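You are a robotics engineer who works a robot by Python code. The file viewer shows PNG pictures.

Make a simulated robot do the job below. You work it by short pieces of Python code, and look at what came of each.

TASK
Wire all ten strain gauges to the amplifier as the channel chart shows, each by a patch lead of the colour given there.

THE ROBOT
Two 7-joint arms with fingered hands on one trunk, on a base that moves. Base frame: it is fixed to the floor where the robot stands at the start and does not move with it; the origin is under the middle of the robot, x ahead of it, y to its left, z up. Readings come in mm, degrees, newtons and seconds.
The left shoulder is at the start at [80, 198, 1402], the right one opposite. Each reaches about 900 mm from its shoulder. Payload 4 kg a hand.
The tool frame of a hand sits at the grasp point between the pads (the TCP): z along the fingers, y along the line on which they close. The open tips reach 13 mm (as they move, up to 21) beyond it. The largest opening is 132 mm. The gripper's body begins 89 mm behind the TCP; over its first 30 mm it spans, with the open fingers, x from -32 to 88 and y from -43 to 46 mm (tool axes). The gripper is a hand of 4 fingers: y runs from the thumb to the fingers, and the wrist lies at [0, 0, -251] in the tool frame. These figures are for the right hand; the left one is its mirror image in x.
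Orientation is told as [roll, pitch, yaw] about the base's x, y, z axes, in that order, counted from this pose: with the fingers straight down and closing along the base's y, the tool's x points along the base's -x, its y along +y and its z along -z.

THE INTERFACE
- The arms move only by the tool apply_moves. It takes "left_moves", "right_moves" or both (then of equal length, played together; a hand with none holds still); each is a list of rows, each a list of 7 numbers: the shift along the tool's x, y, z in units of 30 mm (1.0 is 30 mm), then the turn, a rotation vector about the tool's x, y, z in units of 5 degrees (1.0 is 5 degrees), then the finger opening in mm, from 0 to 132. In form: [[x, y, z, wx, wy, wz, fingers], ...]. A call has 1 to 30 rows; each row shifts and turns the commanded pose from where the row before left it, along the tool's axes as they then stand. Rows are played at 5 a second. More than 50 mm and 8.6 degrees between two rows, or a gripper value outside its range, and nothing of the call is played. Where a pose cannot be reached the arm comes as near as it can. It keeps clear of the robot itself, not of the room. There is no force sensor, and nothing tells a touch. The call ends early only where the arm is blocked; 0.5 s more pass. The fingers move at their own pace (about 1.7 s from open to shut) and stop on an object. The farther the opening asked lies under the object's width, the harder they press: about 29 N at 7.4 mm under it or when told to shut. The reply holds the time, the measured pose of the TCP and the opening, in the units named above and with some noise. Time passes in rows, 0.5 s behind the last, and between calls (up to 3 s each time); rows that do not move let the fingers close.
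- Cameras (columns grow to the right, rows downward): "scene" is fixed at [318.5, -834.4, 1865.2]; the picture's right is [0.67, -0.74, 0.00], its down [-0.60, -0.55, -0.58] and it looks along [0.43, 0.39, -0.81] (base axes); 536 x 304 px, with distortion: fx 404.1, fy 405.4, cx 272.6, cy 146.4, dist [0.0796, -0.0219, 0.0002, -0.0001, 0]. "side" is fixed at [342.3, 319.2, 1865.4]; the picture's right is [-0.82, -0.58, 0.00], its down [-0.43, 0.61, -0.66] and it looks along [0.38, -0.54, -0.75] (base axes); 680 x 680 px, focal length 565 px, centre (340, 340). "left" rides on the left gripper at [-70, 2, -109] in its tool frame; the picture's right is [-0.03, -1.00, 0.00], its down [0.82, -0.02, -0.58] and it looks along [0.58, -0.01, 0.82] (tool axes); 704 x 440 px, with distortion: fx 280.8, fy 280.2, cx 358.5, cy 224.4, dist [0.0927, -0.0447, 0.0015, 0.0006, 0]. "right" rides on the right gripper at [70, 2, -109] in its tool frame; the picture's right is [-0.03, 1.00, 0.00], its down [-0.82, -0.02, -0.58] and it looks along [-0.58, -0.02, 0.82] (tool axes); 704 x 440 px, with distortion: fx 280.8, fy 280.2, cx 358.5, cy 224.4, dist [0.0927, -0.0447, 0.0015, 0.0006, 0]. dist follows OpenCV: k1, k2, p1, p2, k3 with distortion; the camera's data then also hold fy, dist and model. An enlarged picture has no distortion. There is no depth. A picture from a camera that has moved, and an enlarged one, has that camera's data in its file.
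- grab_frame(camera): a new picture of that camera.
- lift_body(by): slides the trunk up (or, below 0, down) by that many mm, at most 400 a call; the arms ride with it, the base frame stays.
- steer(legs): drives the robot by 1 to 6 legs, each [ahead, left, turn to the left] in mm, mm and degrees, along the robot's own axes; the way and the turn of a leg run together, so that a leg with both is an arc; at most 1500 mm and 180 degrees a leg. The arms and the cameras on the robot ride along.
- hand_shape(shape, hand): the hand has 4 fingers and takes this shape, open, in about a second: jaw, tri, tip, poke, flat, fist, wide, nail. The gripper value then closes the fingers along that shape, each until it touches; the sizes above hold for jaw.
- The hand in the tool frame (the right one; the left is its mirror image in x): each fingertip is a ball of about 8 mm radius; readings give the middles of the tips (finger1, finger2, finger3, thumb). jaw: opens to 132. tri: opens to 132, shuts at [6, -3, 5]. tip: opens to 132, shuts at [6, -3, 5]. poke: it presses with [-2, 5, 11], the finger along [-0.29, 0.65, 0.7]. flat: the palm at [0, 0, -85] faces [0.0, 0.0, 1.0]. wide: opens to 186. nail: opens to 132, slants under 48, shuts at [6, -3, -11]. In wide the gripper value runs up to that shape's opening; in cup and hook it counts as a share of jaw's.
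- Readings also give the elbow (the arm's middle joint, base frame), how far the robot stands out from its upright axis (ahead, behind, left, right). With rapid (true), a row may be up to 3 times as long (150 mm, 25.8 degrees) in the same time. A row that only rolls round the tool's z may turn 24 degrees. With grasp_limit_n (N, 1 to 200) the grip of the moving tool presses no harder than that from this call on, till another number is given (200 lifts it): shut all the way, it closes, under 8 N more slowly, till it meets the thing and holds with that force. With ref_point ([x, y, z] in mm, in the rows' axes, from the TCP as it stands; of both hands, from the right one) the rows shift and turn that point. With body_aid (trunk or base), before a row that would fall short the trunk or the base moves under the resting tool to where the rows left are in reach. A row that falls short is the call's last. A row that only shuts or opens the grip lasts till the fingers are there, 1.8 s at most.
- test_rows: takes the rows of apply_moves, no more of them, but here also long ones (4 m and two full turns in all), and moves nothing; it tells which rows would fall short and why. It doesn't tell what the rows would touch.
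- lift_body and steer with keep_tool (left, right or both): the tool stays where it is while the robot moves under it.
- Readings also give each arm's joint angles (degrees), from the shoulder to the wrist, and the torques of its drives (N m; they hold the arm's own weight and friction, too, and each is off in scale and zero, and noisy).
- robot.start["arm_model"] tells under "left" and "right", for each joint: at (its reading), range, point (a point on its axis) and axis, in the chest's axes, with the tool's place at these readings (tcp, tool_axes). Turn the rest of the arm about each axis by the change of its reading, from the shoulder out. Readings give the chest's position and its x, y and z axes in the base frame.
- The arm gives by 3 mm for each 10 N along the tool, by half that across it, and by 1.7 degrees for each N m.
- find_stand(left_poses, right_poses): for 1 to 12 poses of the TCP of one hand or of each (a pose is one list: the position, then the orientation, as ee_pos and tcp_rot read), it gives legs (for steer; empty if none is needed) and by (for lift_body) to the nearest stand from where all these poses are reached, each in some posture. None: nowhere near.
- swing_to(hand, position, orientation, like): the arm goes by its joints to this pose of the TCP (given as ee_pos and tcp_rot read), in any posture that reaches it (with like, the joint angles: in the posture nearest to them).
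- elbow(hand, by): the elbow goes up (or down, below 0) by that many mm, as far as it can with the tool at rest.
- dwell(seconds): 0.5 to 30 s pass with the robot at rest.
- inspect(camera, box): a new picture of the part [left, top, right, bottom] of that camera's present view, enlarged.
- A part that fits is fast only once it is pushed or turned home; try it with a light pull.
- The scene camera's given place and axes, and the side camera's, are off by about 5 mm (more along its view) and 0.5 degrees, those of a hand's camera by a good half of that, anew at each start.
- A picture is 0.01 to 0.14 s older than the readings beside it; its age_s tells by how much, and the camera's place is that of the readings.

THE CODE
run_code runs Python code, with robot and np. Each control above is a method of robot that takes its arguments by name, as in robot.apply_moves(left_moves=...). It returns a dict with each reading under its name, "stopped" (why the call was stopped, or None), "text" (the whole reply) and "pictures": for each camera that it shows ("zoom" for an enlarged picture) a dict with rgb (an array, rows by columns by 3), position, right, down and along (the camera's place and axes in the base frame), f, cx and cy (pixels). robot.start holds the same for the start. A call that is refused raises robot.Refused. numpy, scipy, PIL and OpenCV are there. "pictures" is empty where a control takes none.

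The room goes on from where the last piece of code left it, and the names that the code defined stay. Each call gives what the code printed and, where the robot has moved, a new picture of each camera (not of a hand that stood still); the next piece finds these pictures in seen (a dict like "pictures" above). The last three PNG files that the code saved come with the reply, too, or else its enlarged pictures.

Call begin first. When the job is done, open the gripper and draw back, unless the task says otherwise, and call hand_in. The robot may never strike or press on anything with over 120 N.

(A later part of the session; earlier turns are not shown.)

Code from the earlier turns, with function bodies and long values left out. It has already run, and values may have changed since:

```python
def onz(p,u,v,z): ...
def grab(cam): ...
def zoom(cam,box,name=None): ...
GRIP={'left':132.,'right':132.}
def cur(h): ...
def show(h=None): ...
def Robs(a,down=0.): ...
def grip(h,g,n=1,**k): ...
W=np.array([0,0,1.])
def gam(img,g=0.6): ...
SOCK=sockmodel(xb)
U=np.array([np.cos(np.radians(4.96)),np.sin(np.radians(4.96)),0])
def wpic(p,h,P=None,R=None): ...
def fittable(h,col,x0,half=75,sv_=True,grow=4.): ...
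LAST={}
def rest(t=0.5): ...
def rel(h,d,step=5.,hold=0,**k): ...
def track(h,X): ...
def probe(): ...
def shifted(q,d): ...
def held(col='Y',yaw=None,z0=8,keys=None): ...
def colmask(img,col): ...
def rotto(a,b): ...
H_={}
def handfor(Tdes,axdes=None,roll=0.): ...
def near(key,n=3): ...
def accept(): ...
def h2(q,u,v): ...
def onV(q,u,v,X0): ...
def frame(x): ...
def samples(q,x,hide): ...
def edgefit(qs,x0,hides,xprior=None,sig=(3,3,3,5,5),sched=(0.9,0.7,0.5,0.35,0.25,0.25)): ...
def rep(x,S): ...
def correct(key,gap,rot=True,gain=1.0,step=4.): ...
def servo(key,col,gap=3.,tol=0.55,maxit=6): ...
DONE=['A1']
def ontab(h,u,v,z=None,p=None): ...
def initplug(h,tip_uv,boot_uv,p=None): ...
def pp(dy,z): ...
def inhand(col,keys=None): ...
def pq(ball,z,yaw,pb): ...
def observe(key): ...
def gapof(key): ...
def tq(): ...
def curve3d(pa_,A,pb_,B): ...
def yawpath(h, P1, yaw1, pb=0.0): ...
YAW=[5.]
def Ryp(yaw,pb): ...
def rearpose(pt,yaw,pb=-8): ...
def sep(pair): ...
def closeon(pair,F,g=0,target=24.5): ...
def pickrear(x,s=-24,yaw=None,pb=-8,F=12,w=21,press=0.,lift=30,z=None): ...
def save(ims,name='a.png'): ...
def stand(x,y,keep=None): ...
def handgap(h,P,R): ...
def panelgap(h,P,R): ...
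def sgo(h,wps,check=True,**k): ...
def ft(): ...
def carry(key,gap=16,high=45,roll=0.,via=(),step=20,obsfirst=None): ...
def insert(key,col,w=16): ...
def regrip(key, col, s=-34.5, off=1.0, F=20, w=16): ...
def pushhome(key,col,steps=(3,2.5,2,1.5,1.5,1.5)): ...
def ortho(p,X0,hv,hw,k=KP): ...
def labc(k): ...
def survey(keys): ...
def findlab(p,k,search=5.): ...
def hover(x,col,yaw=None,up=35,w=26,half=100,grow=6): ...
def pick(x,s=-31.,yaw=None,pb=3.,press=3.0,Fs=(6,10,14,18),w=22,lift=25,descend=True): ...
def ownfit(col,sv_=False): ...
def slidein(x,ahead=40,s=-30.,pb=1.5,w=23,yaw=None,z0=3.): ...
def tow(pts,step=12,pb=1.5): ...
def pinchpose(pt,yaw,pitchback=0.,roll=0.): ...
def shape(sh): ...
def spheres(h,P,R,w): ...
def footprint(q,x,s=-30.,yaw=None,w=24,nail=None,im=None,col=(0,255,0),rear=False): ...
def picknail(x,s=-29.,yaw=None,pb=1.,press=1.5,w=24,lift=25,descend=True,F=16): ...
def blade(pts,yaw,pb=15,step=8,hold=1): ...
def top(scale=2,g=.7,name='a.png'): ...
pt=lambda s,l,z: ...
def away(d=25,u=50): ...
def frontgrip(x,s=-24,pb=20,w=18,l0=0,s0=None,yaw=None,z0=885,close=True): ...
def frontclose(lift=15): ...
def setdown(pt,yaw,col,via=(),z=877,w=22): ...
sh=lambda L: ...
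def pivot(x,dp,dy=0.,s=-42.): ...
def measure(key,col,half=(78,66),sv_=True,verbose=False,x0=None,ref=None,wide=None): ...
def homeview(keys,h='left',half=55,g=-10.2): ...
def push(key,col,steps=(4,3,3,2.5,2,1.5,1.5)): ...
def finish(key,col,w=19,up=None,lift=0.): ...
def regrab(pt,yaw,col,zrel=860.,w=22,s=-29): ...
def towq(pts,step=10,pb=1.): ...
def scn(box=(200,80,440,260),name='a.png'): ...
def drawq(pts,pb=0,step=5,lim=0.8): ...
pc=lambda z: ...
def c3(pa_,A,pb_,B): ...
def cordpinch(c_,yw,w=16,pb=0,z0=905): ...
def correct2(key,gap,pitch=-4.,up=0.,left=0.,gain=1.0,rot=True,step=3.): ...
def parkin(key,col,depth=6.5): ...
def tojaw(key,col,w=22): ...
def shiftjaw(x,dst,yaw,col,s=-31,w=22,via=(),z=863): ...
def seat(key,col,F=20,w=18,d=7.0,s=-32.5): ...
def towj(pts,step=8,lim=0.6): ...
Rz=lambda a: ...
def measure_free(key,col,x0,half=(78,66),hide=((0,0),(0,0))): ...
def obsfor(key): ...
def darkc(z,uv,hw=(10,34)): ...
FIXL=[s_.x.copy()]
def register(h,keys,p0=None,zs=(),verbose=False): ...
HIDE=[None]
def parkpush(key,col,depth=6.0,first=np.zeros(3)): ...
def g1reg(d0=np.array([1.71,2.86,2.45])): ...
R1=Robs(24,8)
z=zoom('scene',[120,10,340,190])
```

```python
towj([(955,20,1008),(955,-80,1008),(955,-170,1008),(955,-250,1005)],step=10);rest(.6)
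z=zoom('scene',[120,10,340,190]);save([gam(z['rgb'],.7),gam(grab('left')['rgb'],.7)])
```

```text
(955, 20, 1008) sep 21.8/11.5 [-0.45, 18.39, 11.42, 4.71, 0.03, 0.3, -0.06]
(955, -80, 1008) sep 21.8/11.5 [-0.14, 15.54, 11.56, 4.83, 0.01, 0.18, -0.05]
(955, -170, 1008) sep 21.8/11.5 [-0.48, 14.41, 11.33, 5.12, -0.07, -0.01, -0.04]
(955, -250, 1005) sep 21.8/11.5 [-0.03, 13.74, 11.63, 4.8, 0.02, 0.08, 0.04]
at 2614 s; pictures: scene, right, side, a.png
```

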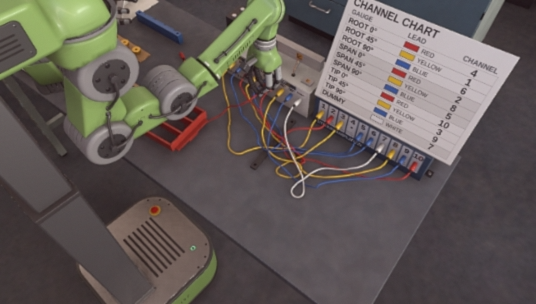

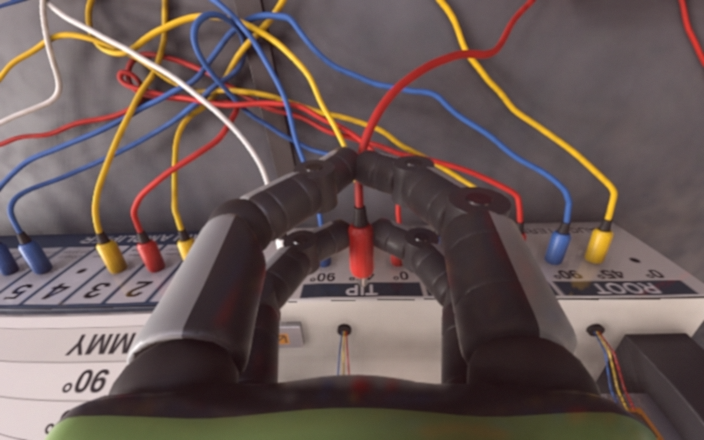

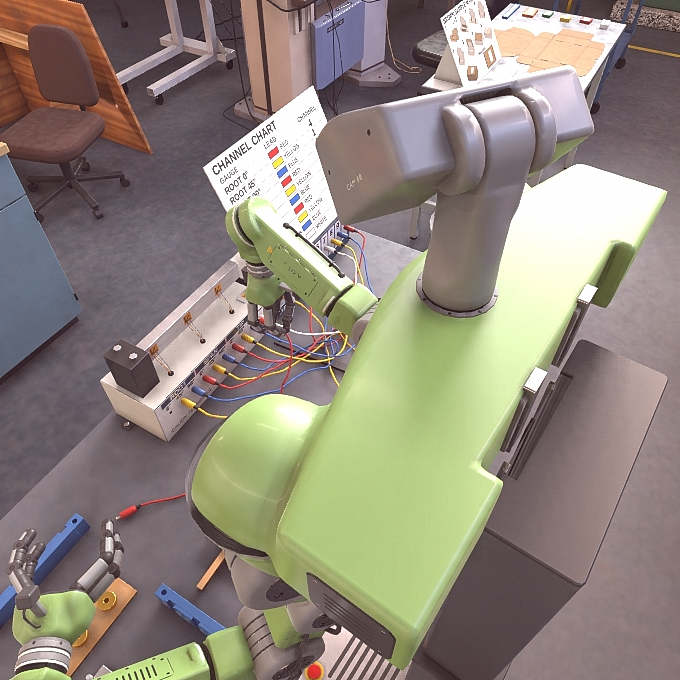

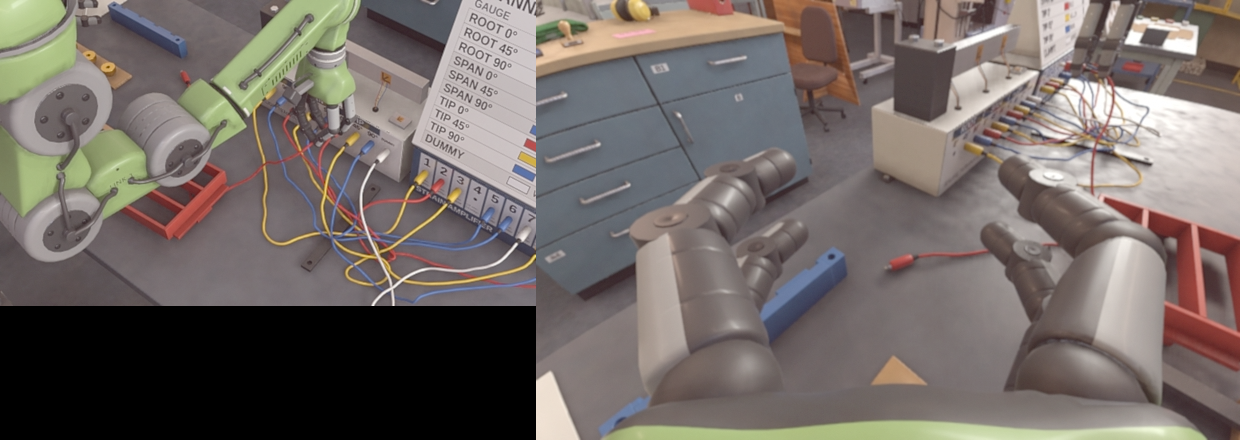

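```python
towj([(955,-255,990)],step=10)
stand(440,-150);print(tq(),ft());a=gam(grab('left')['rgb'],.7);stand(447,-262);print(tq(),ft())
show('right');show('left')
save([a,gam(grab('left')['rgb'],.7)])
```

```text
(955, -255, 990) sep 21.8/11.5 [0.69, 13.83, 11.72, 4.88, -0.07, 0.13, -0.13]
base [440.9, -150.1, -0.1]
[-0.71, 12.77, 12.19, 5.26, -0.01, 0.23, -0.04] front sep 21.8 z 4.6 rear sep 11.5 z 6.2 tcp z 992.7 j3 12.19 j4 5.26
base [449.4, -260.1, -0.2]
[-0.57, 12.63, 12.0, 5.01, 0.05, 0.18, 0.01] front sep 21.8 z 4.6 rear sep 11.5 z 6.2 tcp z 995.3 j3 12.0 j4 5.01
right [923.5, -497.6, 995.3] [0.5, 4.9, 5.4] w 0.2 q [4.8, -19.1, 90.8, 38.1, 115.5, 152.5, 15.5] el [641.2, -468.2, 1177.4]
base [449.4, -260.1, -0.2] chest [450.4, -263.8, 1354.1] t 2619.0
left [864.5, 38.6, 1057.0] [1.1, -81.9, -47.3] w 91.1 q [60.5, -11.8, 20.5, 99.6, 140.3, -138.5, 69.5] el [541.2, -40.6, 1027.9]
base [449.4, -260.1, -0.2] chest [450.4, -263.8, 1354.1] t 2619.0
at 2619 s; pictures: scene, right, left, side, a.png
```

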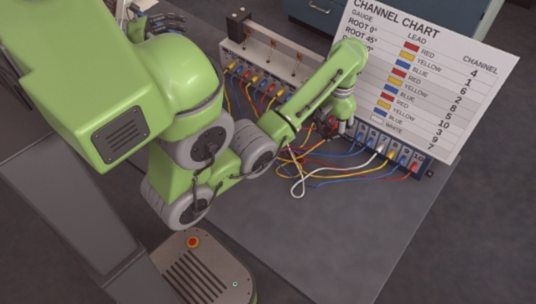

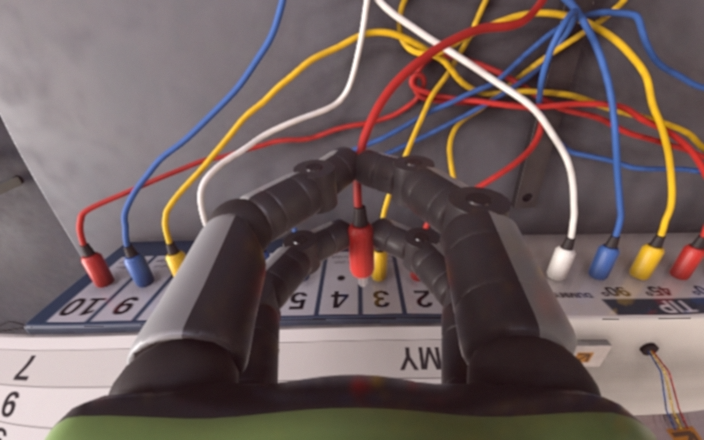

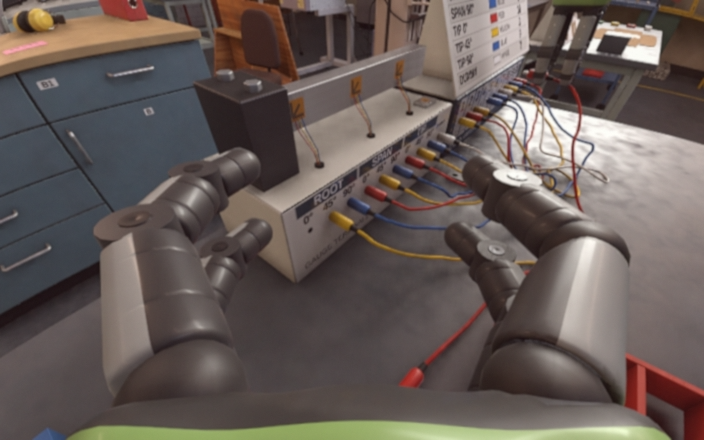

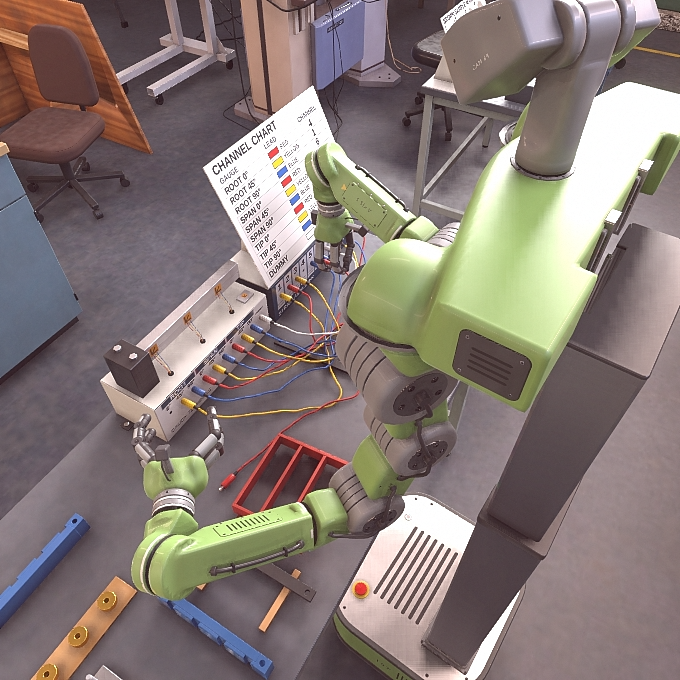

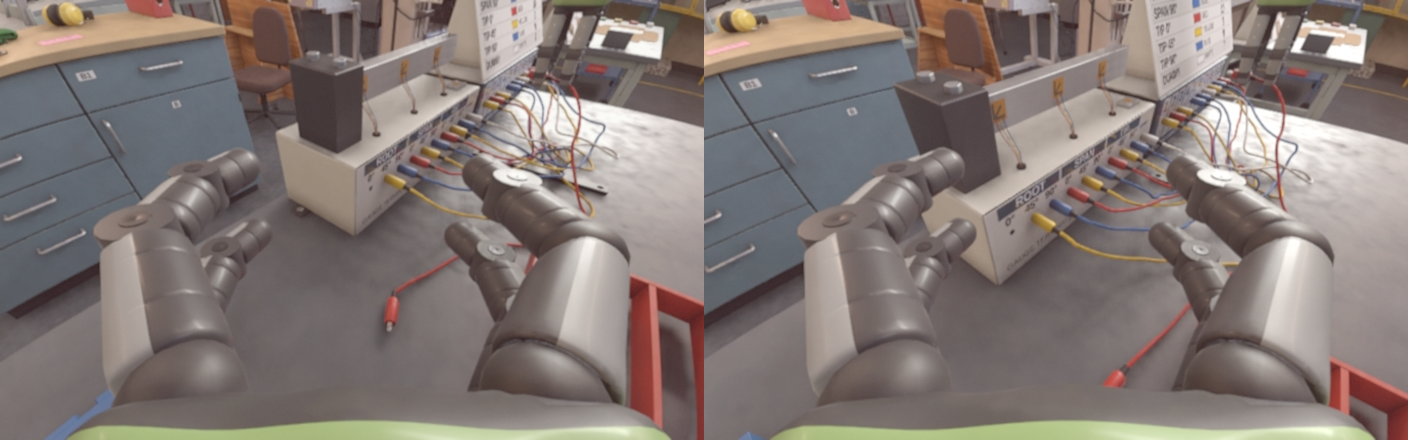

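```python
S=SOCK['A4']
towj([S-50*U+45*W],step=10)
P_,R_=obsfor('A4');P,R=cur('left')
sgo('left',[(np.array([880,-150,1040.]),R_),(P_-25*U+25*W,R_),(P_,R_)],g=90,step=20,hold=1);show('left')
sgo('right',[handfor(S-30*U+16*W,roll=0),handfor(S-16*U,roll=0)],step=6,hold=2);YAW[0]=5;print(ft())
x=measure('A4','R',verbose=True)
```

```text
[ 981.74 -505.11  963.43] sep 21.8/11.5 [-0.12, 13.61, 11.55, 5.51, 0.12, 0.04, -0.01]
left [927.7, -359.1, 973.3] [-1.4, -81.7, -68.7] w 91.1 q [-11.1, -10.4, 12.3, 92.5, 97.3, -70.7, 29.7] el [543.1, -63.3, 1023.0]
base [449.4, -259.8, -0.2] chest [451.4, -261.9, 1353.6] t 2626.7
front sep 21.8 z 4.6 rear sep 11.5 z 6.2 tcp z 923.8 j3 11.77 j4 5.34
left reg [0.31 2.24 1.98] ['a2', 'A4', 'a3z', 'A4z', 'a4z'] 1.5
right reg [-0.06 -0.83  0.17] ['A4', 'a4', 'a5', 'a8', 'a9'] 0.8
A4 gap 14.90 left -2.39 up 1.45 yaw -0.29 pitch 2.09 [[65, 8, 25], [15, 17, 32]] tip/tool [-50.1   1.4  -0.3] socks  5 / a3A4a4 5
at 2629 s; pictures: scene, right, left, side, a.png
```

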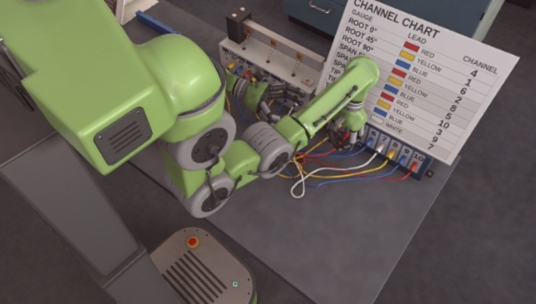

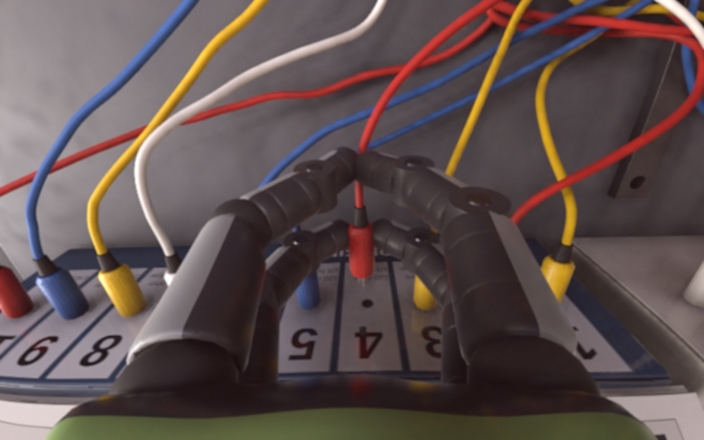

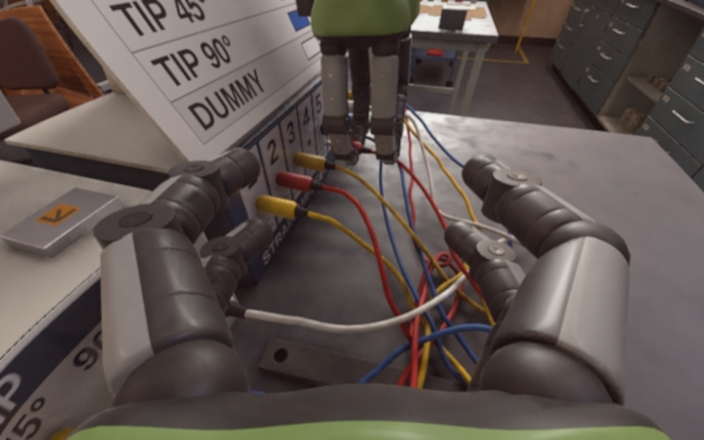

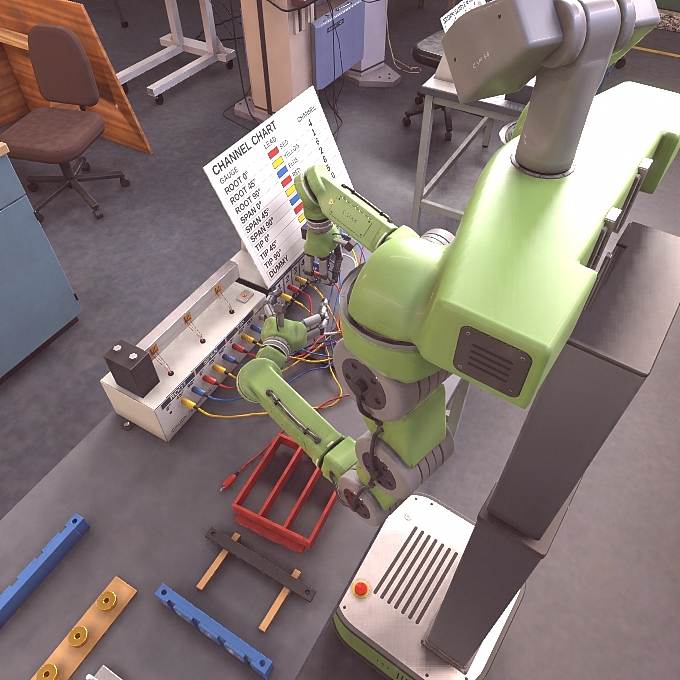

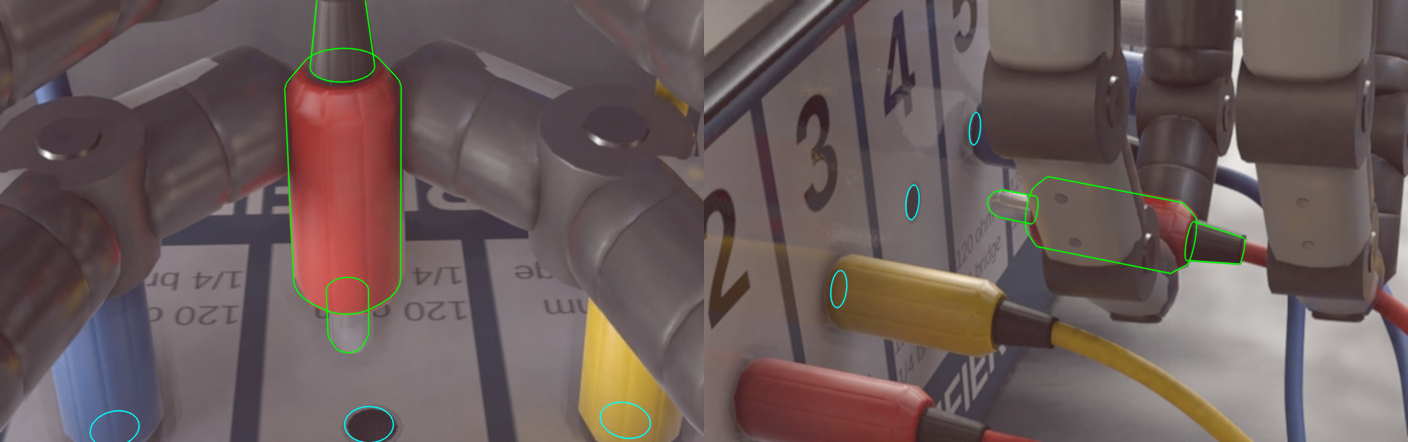

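```python
accept();print(servo('A4','R',maxit=4));print(panelgap('right',*cur('right')))
```

```text
A4 gap 7.40 left -0.13 up -0.01 yaw -0.00 pitch 0.07 [[69, 14, 33], [19, 18, 30]] tip/tool [-50.    1.5  -0.5] socks A4 6 / a3A4a4 5
A4 gap 3.44 left 0.28 up 0.09 yaw 0.04 pitch -0.35 [[66, 15, 33], [14, 15, 31]] tip/tool [-50.3   1.5  -0. ] socks A4 6 / a3A4 4
True
15.227843220862628
at 2631 s; pictures: scene, right, side, a.png
```

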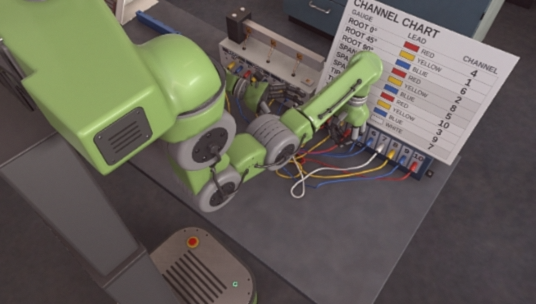

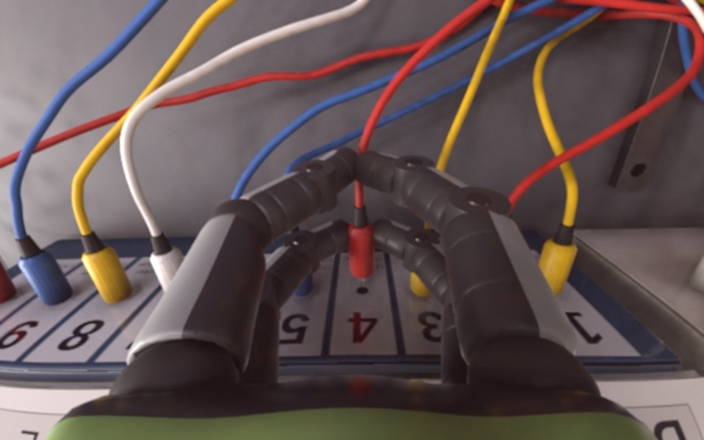

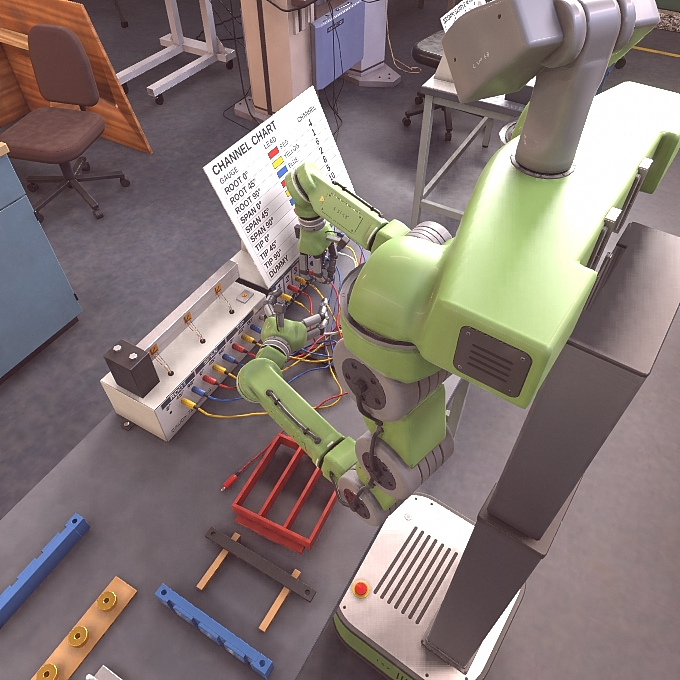

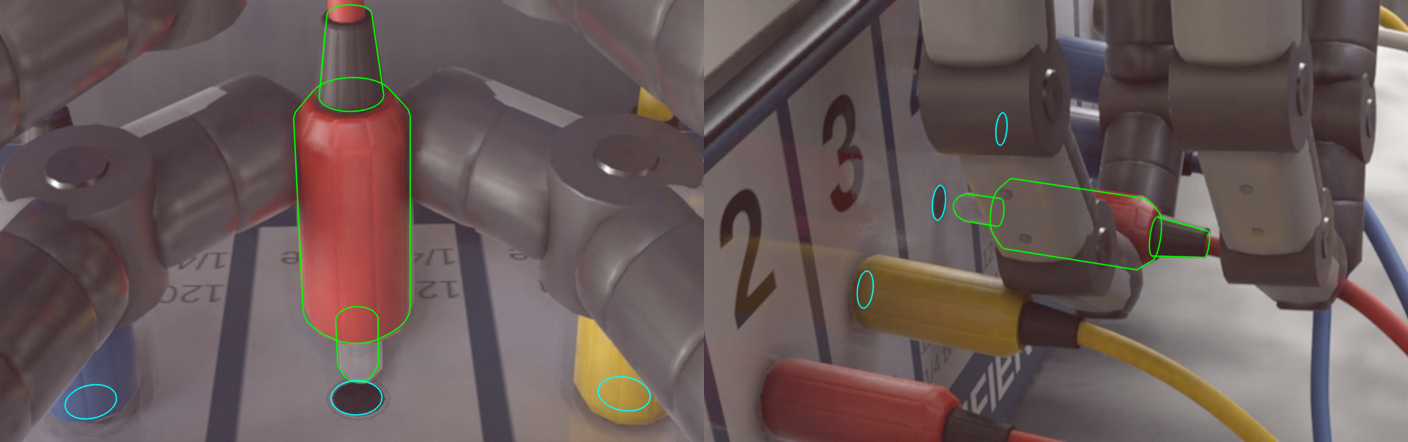

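```python
ok=parkpush('A4','R',depth=7.2);print(ok,panelgap('right',*cur('right')))
if ok:
    rel('right',-(LAST['over']-0.3)*U,step=2,hold=1);grip('right',18,2,grasp_limit_n=200)
    P,R=cur('right');rel('right',-4*U-26*R[:,2],step=6,hold=1)
    sgo('right',[pinchpose(S-(36-8)*U+24*W,4.96,0)],step=6,astep=3,hold=2)
    DONE.append('A4');x=measure_free('A4','R',[*(S+8*U),5,0])
```

```text
A4 gap -3.06 left -0.25 up -1.25 yaw -0.17 pitch -3.59 [[64, 1, 33], [26, 2, 33]] tip/tool [-50.9   1.5   1.9] socks  4 / a2a3A4 4
    cmd 4.0 j6 -0.51 j5 0.40 sep 21.8
A4 gap -5.07 left -0.16 up -1.64 yaw -0.45 pitch -3.63 [[64, 0, 29], [22, 0, 32]] tip/tool [-50.9   1.3   2.1] socks  4 / a2a3 3
    cmd 7.0 j6 -0.81 j5 0.87 sep 21.8
A4 gap -5.94 left -0.21 up -1.95 yaw -0.76 pitch -3.51 [[63, 0, 29], [26, 0, 32]] tip/tool [-50.7   1.1   2. ] socks  4 / a2a3 3
    cmd 9.5 j6 -0.80 j5 0.86 sep 21.8
A4 gap -7.73 left -0.03 up 0.72 yaw -0.48 pitch -0.54 [[70, 0, 35], [13, 0, 33]] tip/tool [-49.3   1.2  -0.3] socks  4 / a2a3 3
    cmd 11.0 j6 -0.92 j5 0.91 sep 21.8
True 2.0409580078094294
A4 gap -6.98 left 0.14 up 1.44 yaw 0.45 pitch -3.12 | gap -7.90 left 0.01 up 0.73 yaw 0.23 pitch -0.94 [[99, 0, 27], [84, 0, 31]]
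at 2640 s; pictures: scene, right, side, a.png
```

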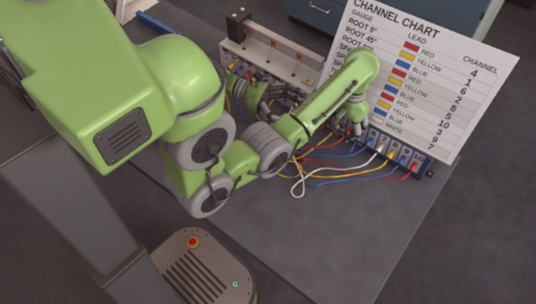

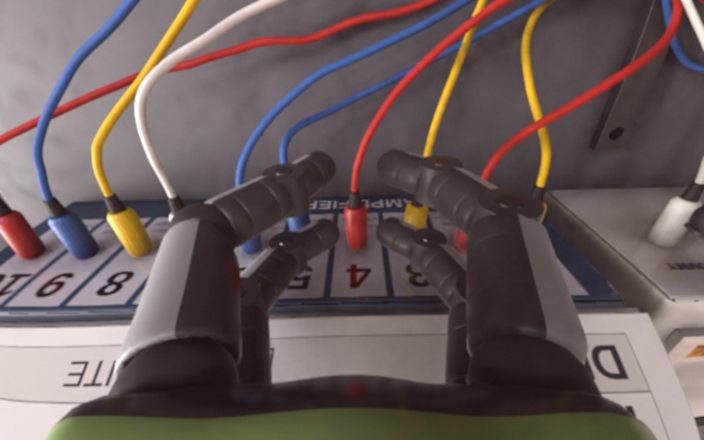

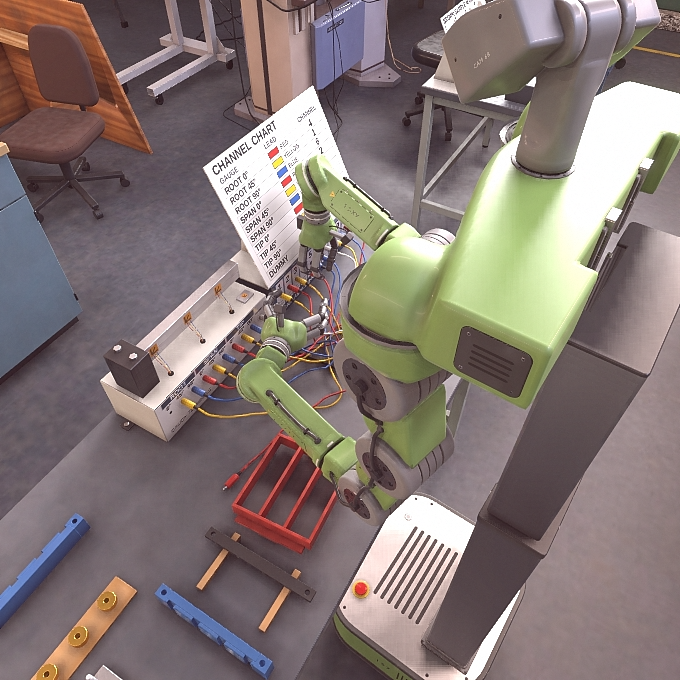

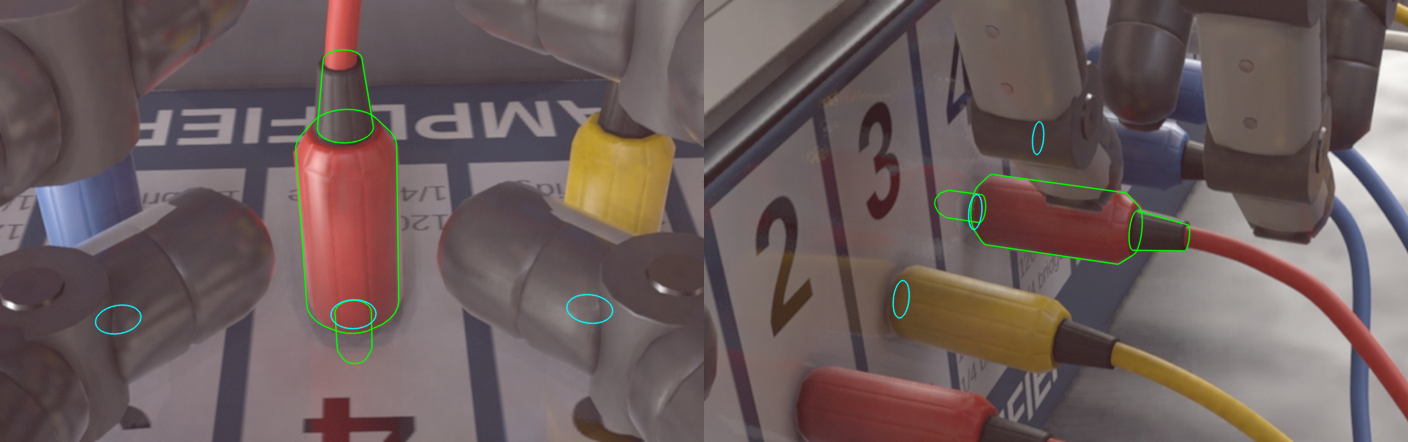

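```python
x=seat('A4','R')
```

```text
A4 gap -7.86 left 0.20 up 0.42 yaw 0.94 pitch -1.85 | gap -8.12 left 0.01 up -0.00 yaw 0.23 pitch -1.78 [[96, 0, 30], [17, 0, 31]]
  pinch in tool [-18.38   0.02   6.16]
   front sep 23.0 z 4.7 rear sep 15.4 z 6.0 tcp z 923.1 j3 12.14 j4 5.47
A4 gap -8.19 left 0.31 up 0.18 yaw -0.57 pitch -1.09 [[63, 0, 22], [19, 0, 34]] tip/tool [-50.5   0.4   4.9] socks  3 / a2a3 3
A4 gap -11.11 left -0.21 up -1.19 yaw -1.33 pitch -2.54 [[61, 0, 30], [22, 0, 32]] tip/tool [-50.6   0.5   5.8] socks  3 / a2a3 3
   push j6 -2.11 front sep 22.0 z 4.9 rear sep 15.4 z 6.0 tcp z 922.4 j3 14.36 j4 7.44
A4 gap -9.56 left 0.12 up 1.27 yaw -0.86 pitch 0.15 | gap -9.67 left 0.05 up 0.70 yaw -1.00 pitch -0.40 [[97, 0, 29], [82, 0, 30]]
at 2650 s; pictures: scene, side, a.png
```

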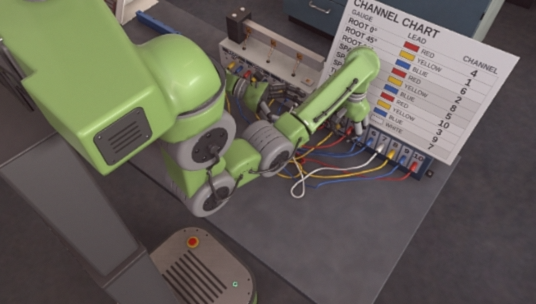

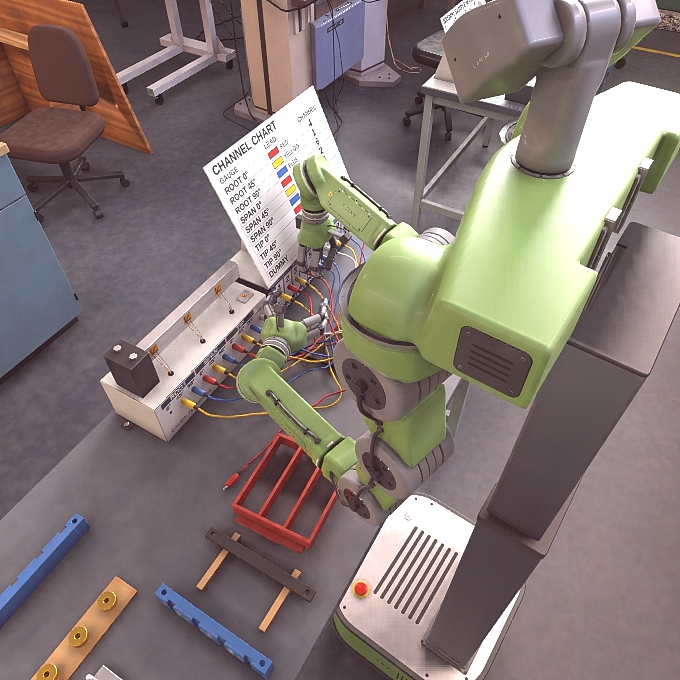

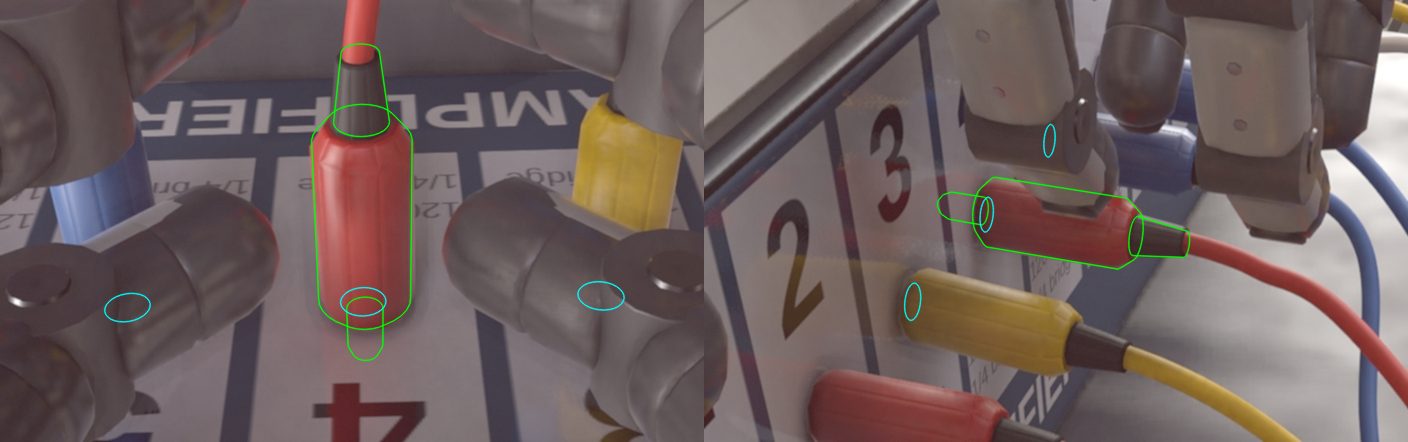

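```python
away(40,50)
P,R=cur('left');sgo('left',[(P-25*U+40*W,R),(np.array([880,-170,1050.]),R),(np.array([865,50,1075.]),Rz(40)@Robs(20,8))],step=20,hold=0)
sgo('right',[pinchpose([900,-400,1000],5,0)],step=20,hold=0);grip('right',24,2)
stand(420,20)
sgo('right',yawpath('right',pinchpose([850,-10,960],85,0)[0],85,0),step=20,hold=3)
q=top()
```

```text
base [421.0, 21.7, -0.4]
at 2666 s; pictures: scene, right, left, side, a.png
```

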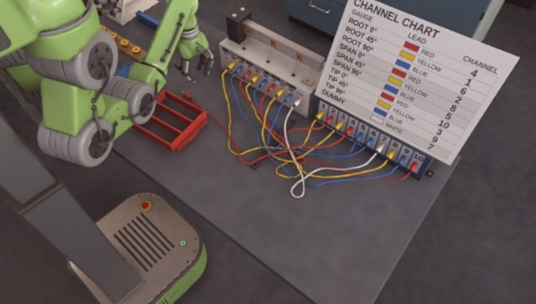

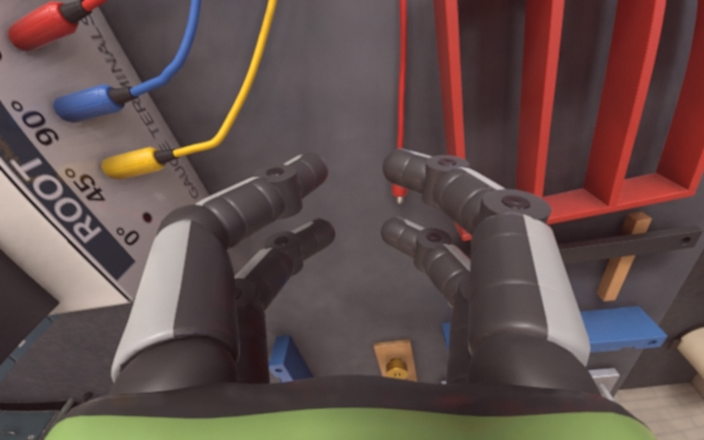

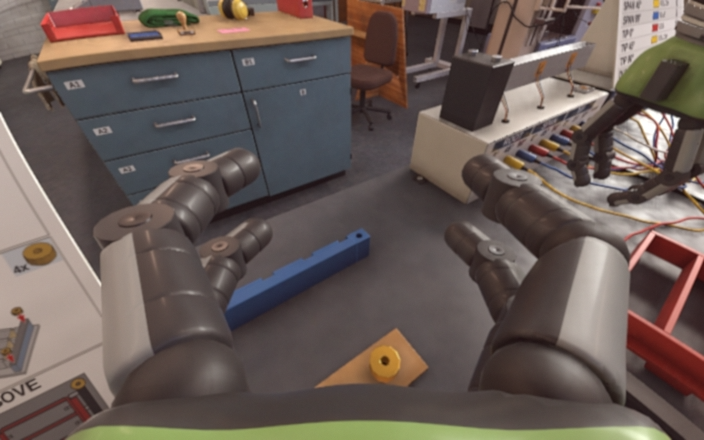

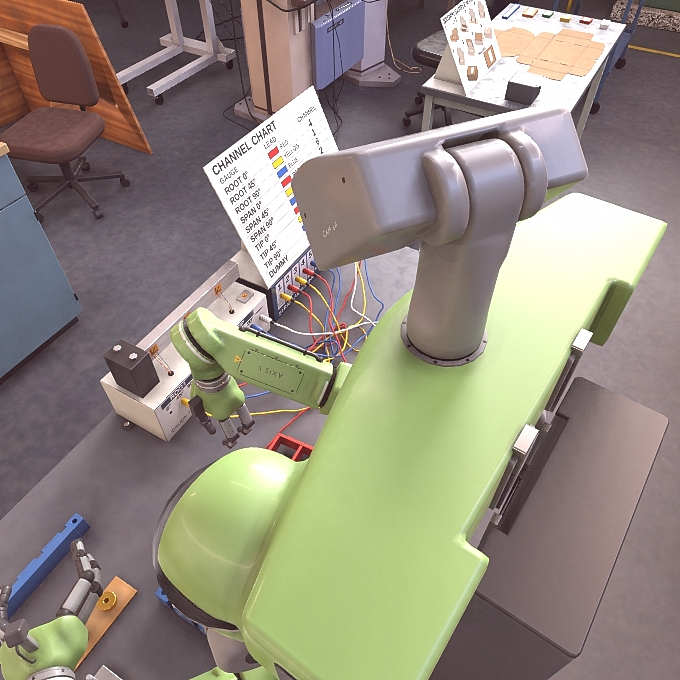

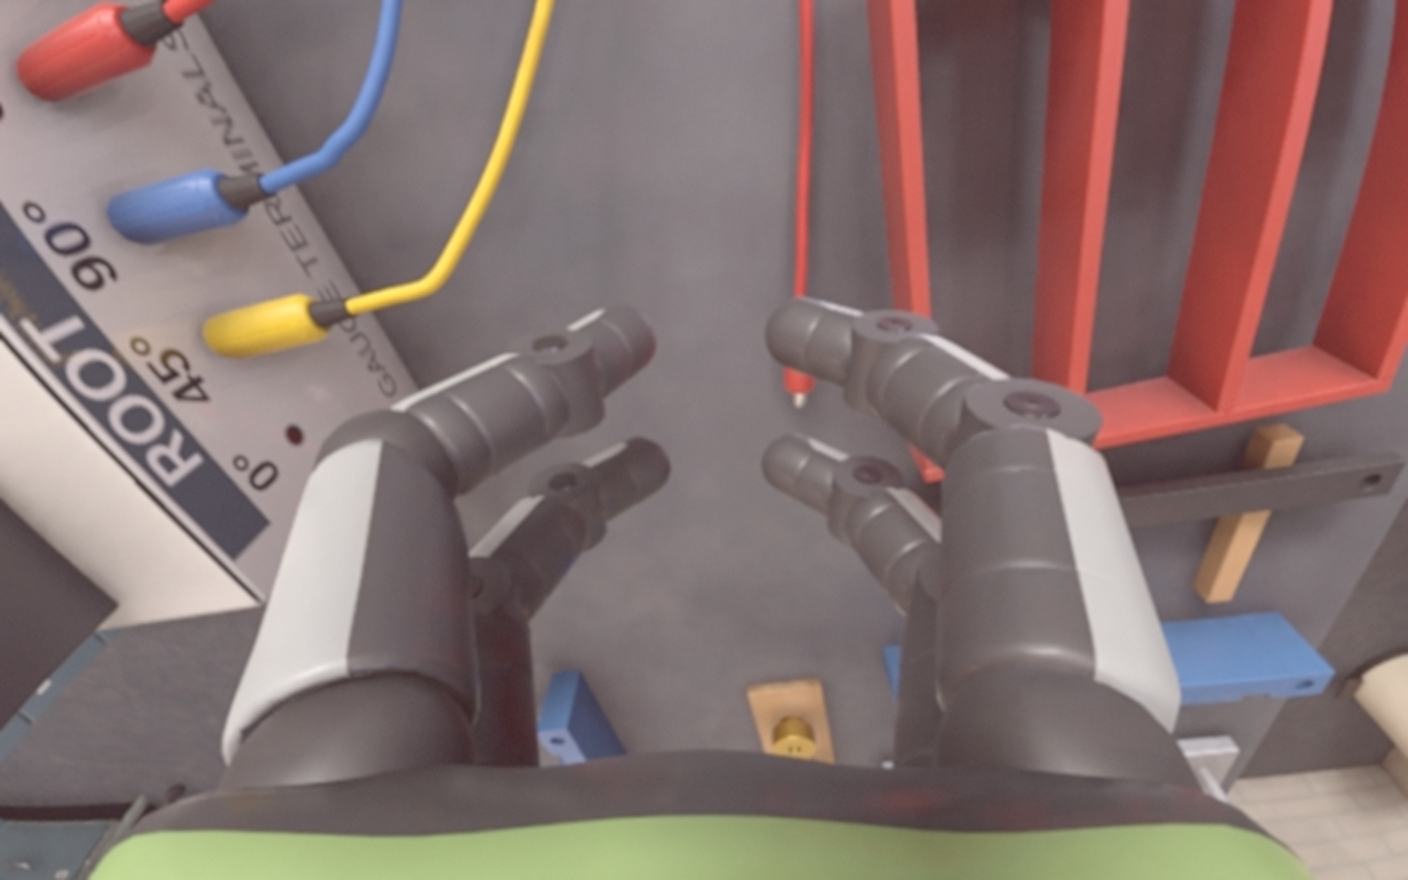

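```python
for n,uv,z in [('tip',(400,203),855),('cord',(401,148),851),('cord0',(403,5),851),('rackbot0',(434,3),849),('rackbot1',(446,153),849),('rackcorner',(464,240),885),('racktop0',(447,3),885),('racktop1',(456,153),885),('racktop0',(447,3),900),('racktop1',(456,153),900)]:
    print(n,onz(q,*uv,z).round(1))
P,R=cur('right');a_,r_=spheres('right',P,R,GRIP['right']);print(np.c_[(a_-P)@R,r_].round(0))
```

```text
tip [817.2  35.8 855. ]
cord [814.7 -13.9 851. ]
cord0 [ 811.9 -103.5  851. ]
rackbot0 [ 792.7 -102.2  849. ]
rackbot1 [777.9  -4.4 849. ]
rackcorner [767.5  60.4 885. ]
racktop0 [ 793.3 -100.8  885. ]
racktop1 [780.8 -18.6 885. ]
racktop0 [ 796.9 -100.7  900. ]
racktop1 [785.4 -24.9 900. ]
[[ -18.  -20.    5.   11.]
 [ -18.  -34.  -15.   14.]
 [ -18.  -43.  -42.   16.]
 [ -18.  -35.  -70.   17.]
 [ -18.   20.    5.   11.]
 [ -18.   35.  -15.   14.]
 [ -18.   43.  -42.   16.]
 [ -18.   35.  -70.   17.]
 [  18.  -20.    5.   11.]
 [  18.  -35.  -15.   14.]
 [  18.  -43.  -42.   16.]
 [  18.  -36.  -70.   17.]
 [  18.   20.    5.   11.]
 [  18.   34.  -15.   14.]
 [  18.   43.  -42.   16.]
 [  18.   35.  -70.   17.]
 [  -0.   -0. -110.   52.]
 [   0.    0. -150.   45.]
 [  -0.   -0. -195.   42.]
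 [   0.    0. -245.   50.]
 [  75.    0. -118.   26.]
 [  55.   -0. -145.   22.]]
at 2666 s; pictures: none, as the robot has not moved
```

```python
x0=np.array([817.2,35.8,855.2,87,0])
sgo('right',[pinchpose([816,5,915],87,3)],g=30,step=12,hold=3);YAW[0]=87
xl=fittable('right','R',x0,half=100,grow=7);q=wpic(grab('right'),'right')
save([LAST['tab'],gam(q['rgb'],.7)]);print(xl)
```

```text
table fit [815.84  34.72 855.2   88.16  -0.  ] [62.]
[815.84  34.72 855.2   88.16  -0.  ]
at 2668 s; pictures: scene, right, side, a.png
```

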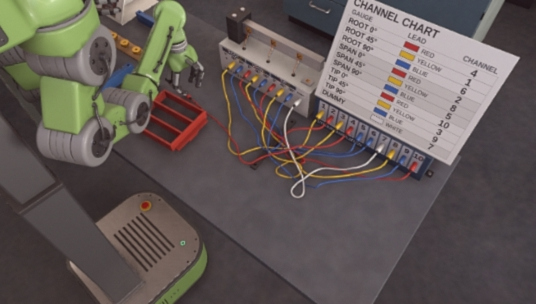

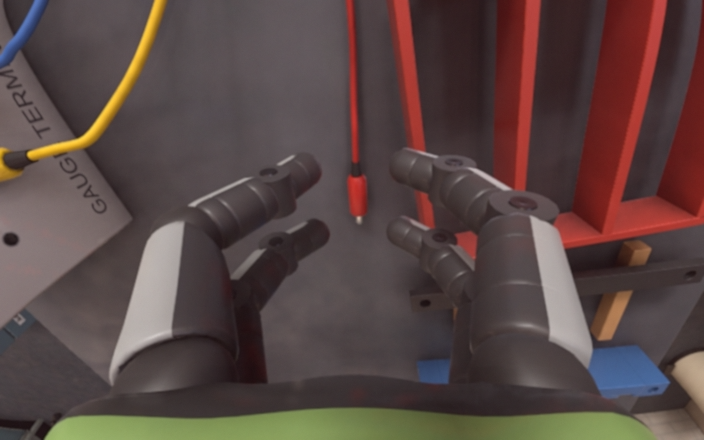

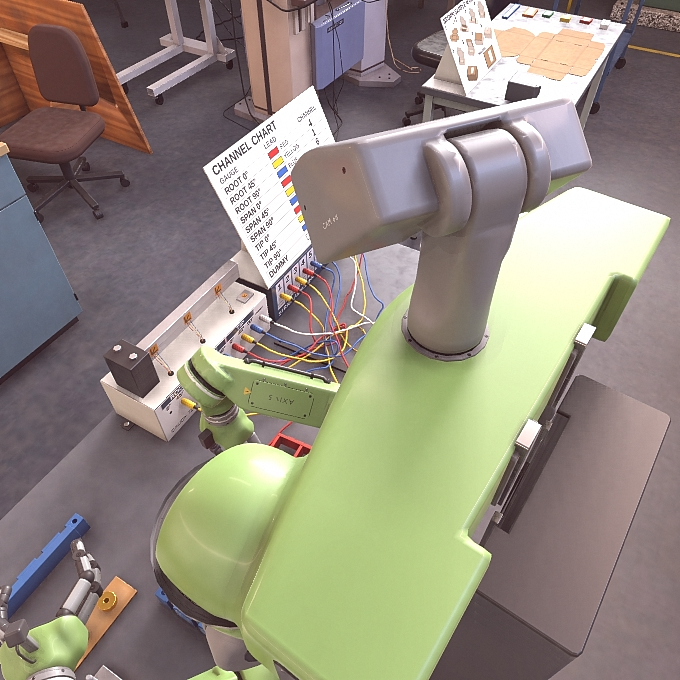

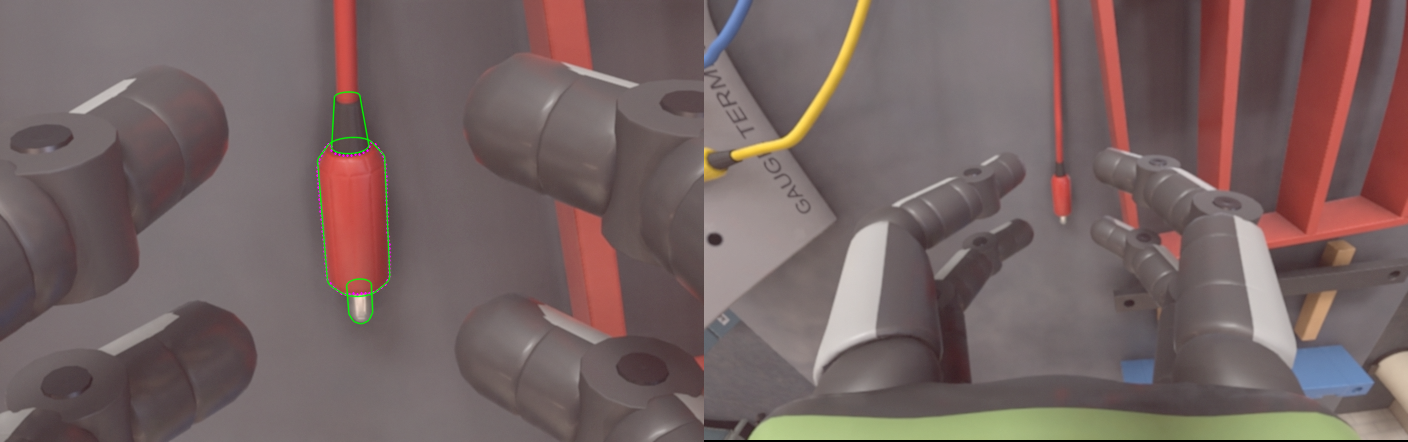

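```python
c=np.array([815.0,7.0]);yw=2
f=lambda c,z:pinchpose([c[0]+18*np.cos(np.radians(yw)),c[1]+18*np.sin(np.radians(yw)),z],yw,0)
sgo('right',[pinchpose([816,5,925],87,0)]+yawpath('right',f(c,925)[0],yw,0),g=6,step=12,astep=8,hold=1)
sgo('right',[f(c,880)],step=6,hold=3)
q=wpic(grab('right'),'right');print(ft())
x=fittable('right','R',xl,half=100,grow=5,sv_=False);print(x,cur('right')[0])
save([LAST['tab'],gam(q['rgb'],.7)])
```

```text
front sep 22.1 z 5.0 rear sep 21.9 z 5.6 tcp z 885.5 j3 9.96 j4 5.64
table fit [816.44  35.79 855.2   88.65  -0.  ] [34.]
[816.44  35.79 855.2   88.65  -0.  ] [813.6   6.7 885.5]
at 2673 s; pictures: scene, right, side, a.png
```

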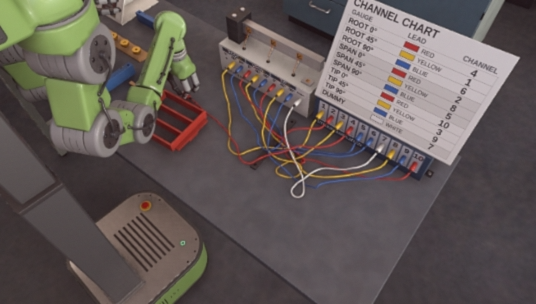

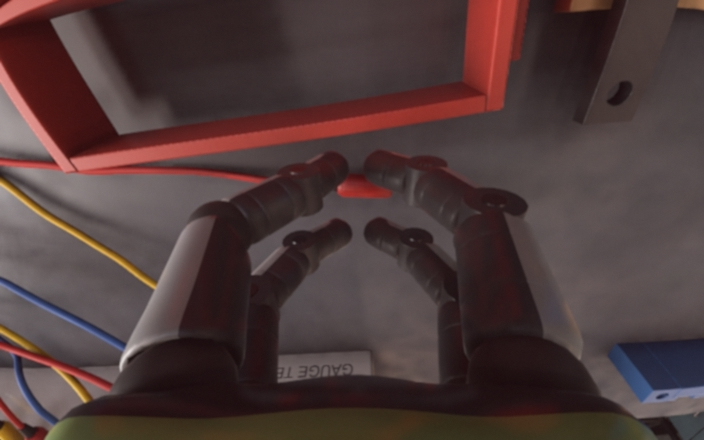

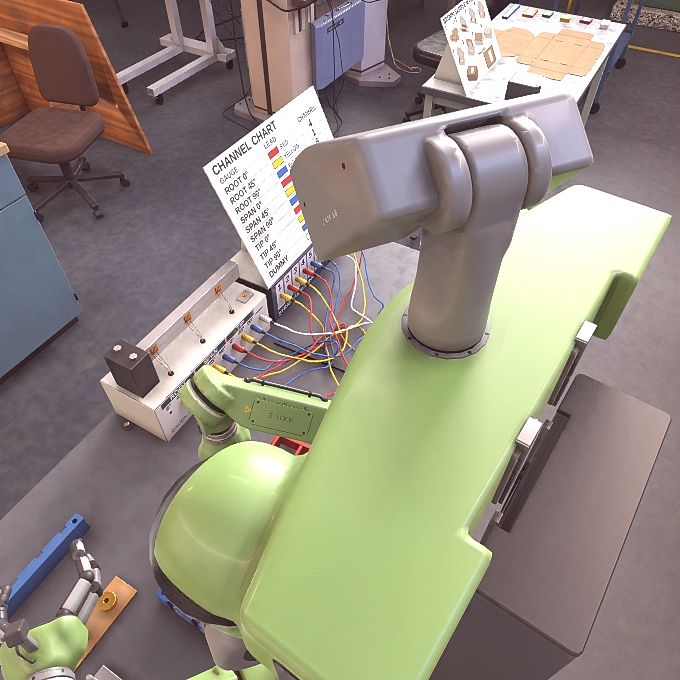

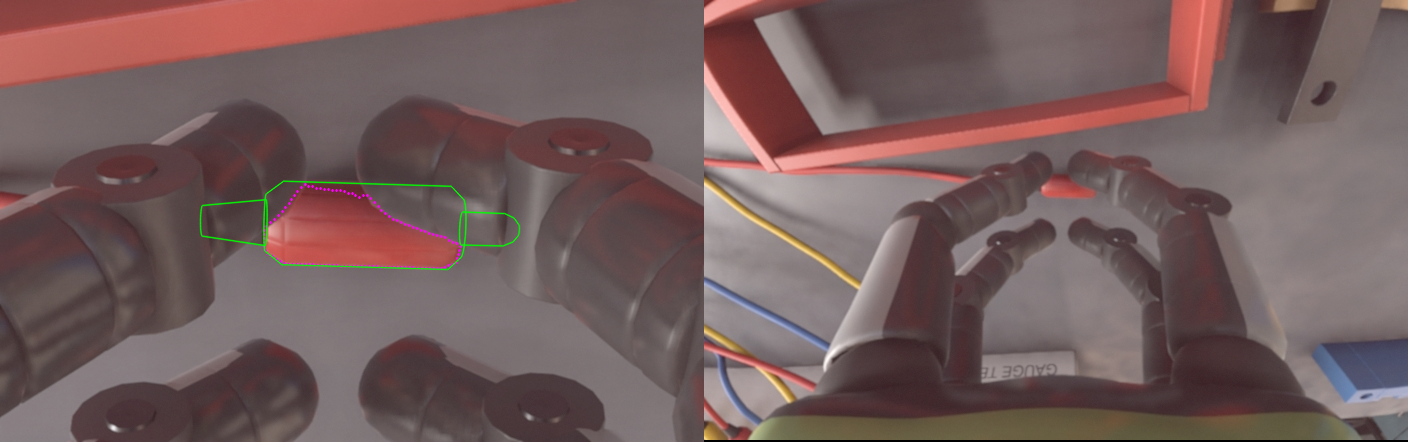

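```python
c=np.array([816.8,7.5])
sgo('right',[f(c,868),f(c,859)],step=3,hold=1);print(ft(),tq());a=gam(zoom('right',[150,50,570,320])['rgb'],.7)
sgo('right',[f(c+[50,4],859)],step=3,hold=3);print(ft(),tq());b=gam(zoom('right',[150,50,570,320])['rgb'],.7)
sgo('right',[f(c+[48,4],866),f(c+[48,4],915)],step=6,hold=1)
save([a,b],'b.png')
shape('nail');grip('right',24,2)
sgo('right',yawpath('right',pinchpose([860,5,915],80,0)[0],80,0),step=12,astep=8,hold=3);q=top()
```

```text
front sep 22.1 z 5.0 rear sep 22.1 z 5.0 tcp z 864.5 j3 8.72 j4 4.83 [-0.46, 8.72, 8.72, 4.83, 0.24, -0.08, -0.01]
front sep 22.1 z 5.0 rear sep 22.1 z 5.0 tcp z 864.3 j3 9.1 j4 4.51 [0.28, 12.64, 9.1, 4.51, -0.08, -0.26, -0.04]
at 2688 s; pictures: scene, right, side, b.png, a.png
```

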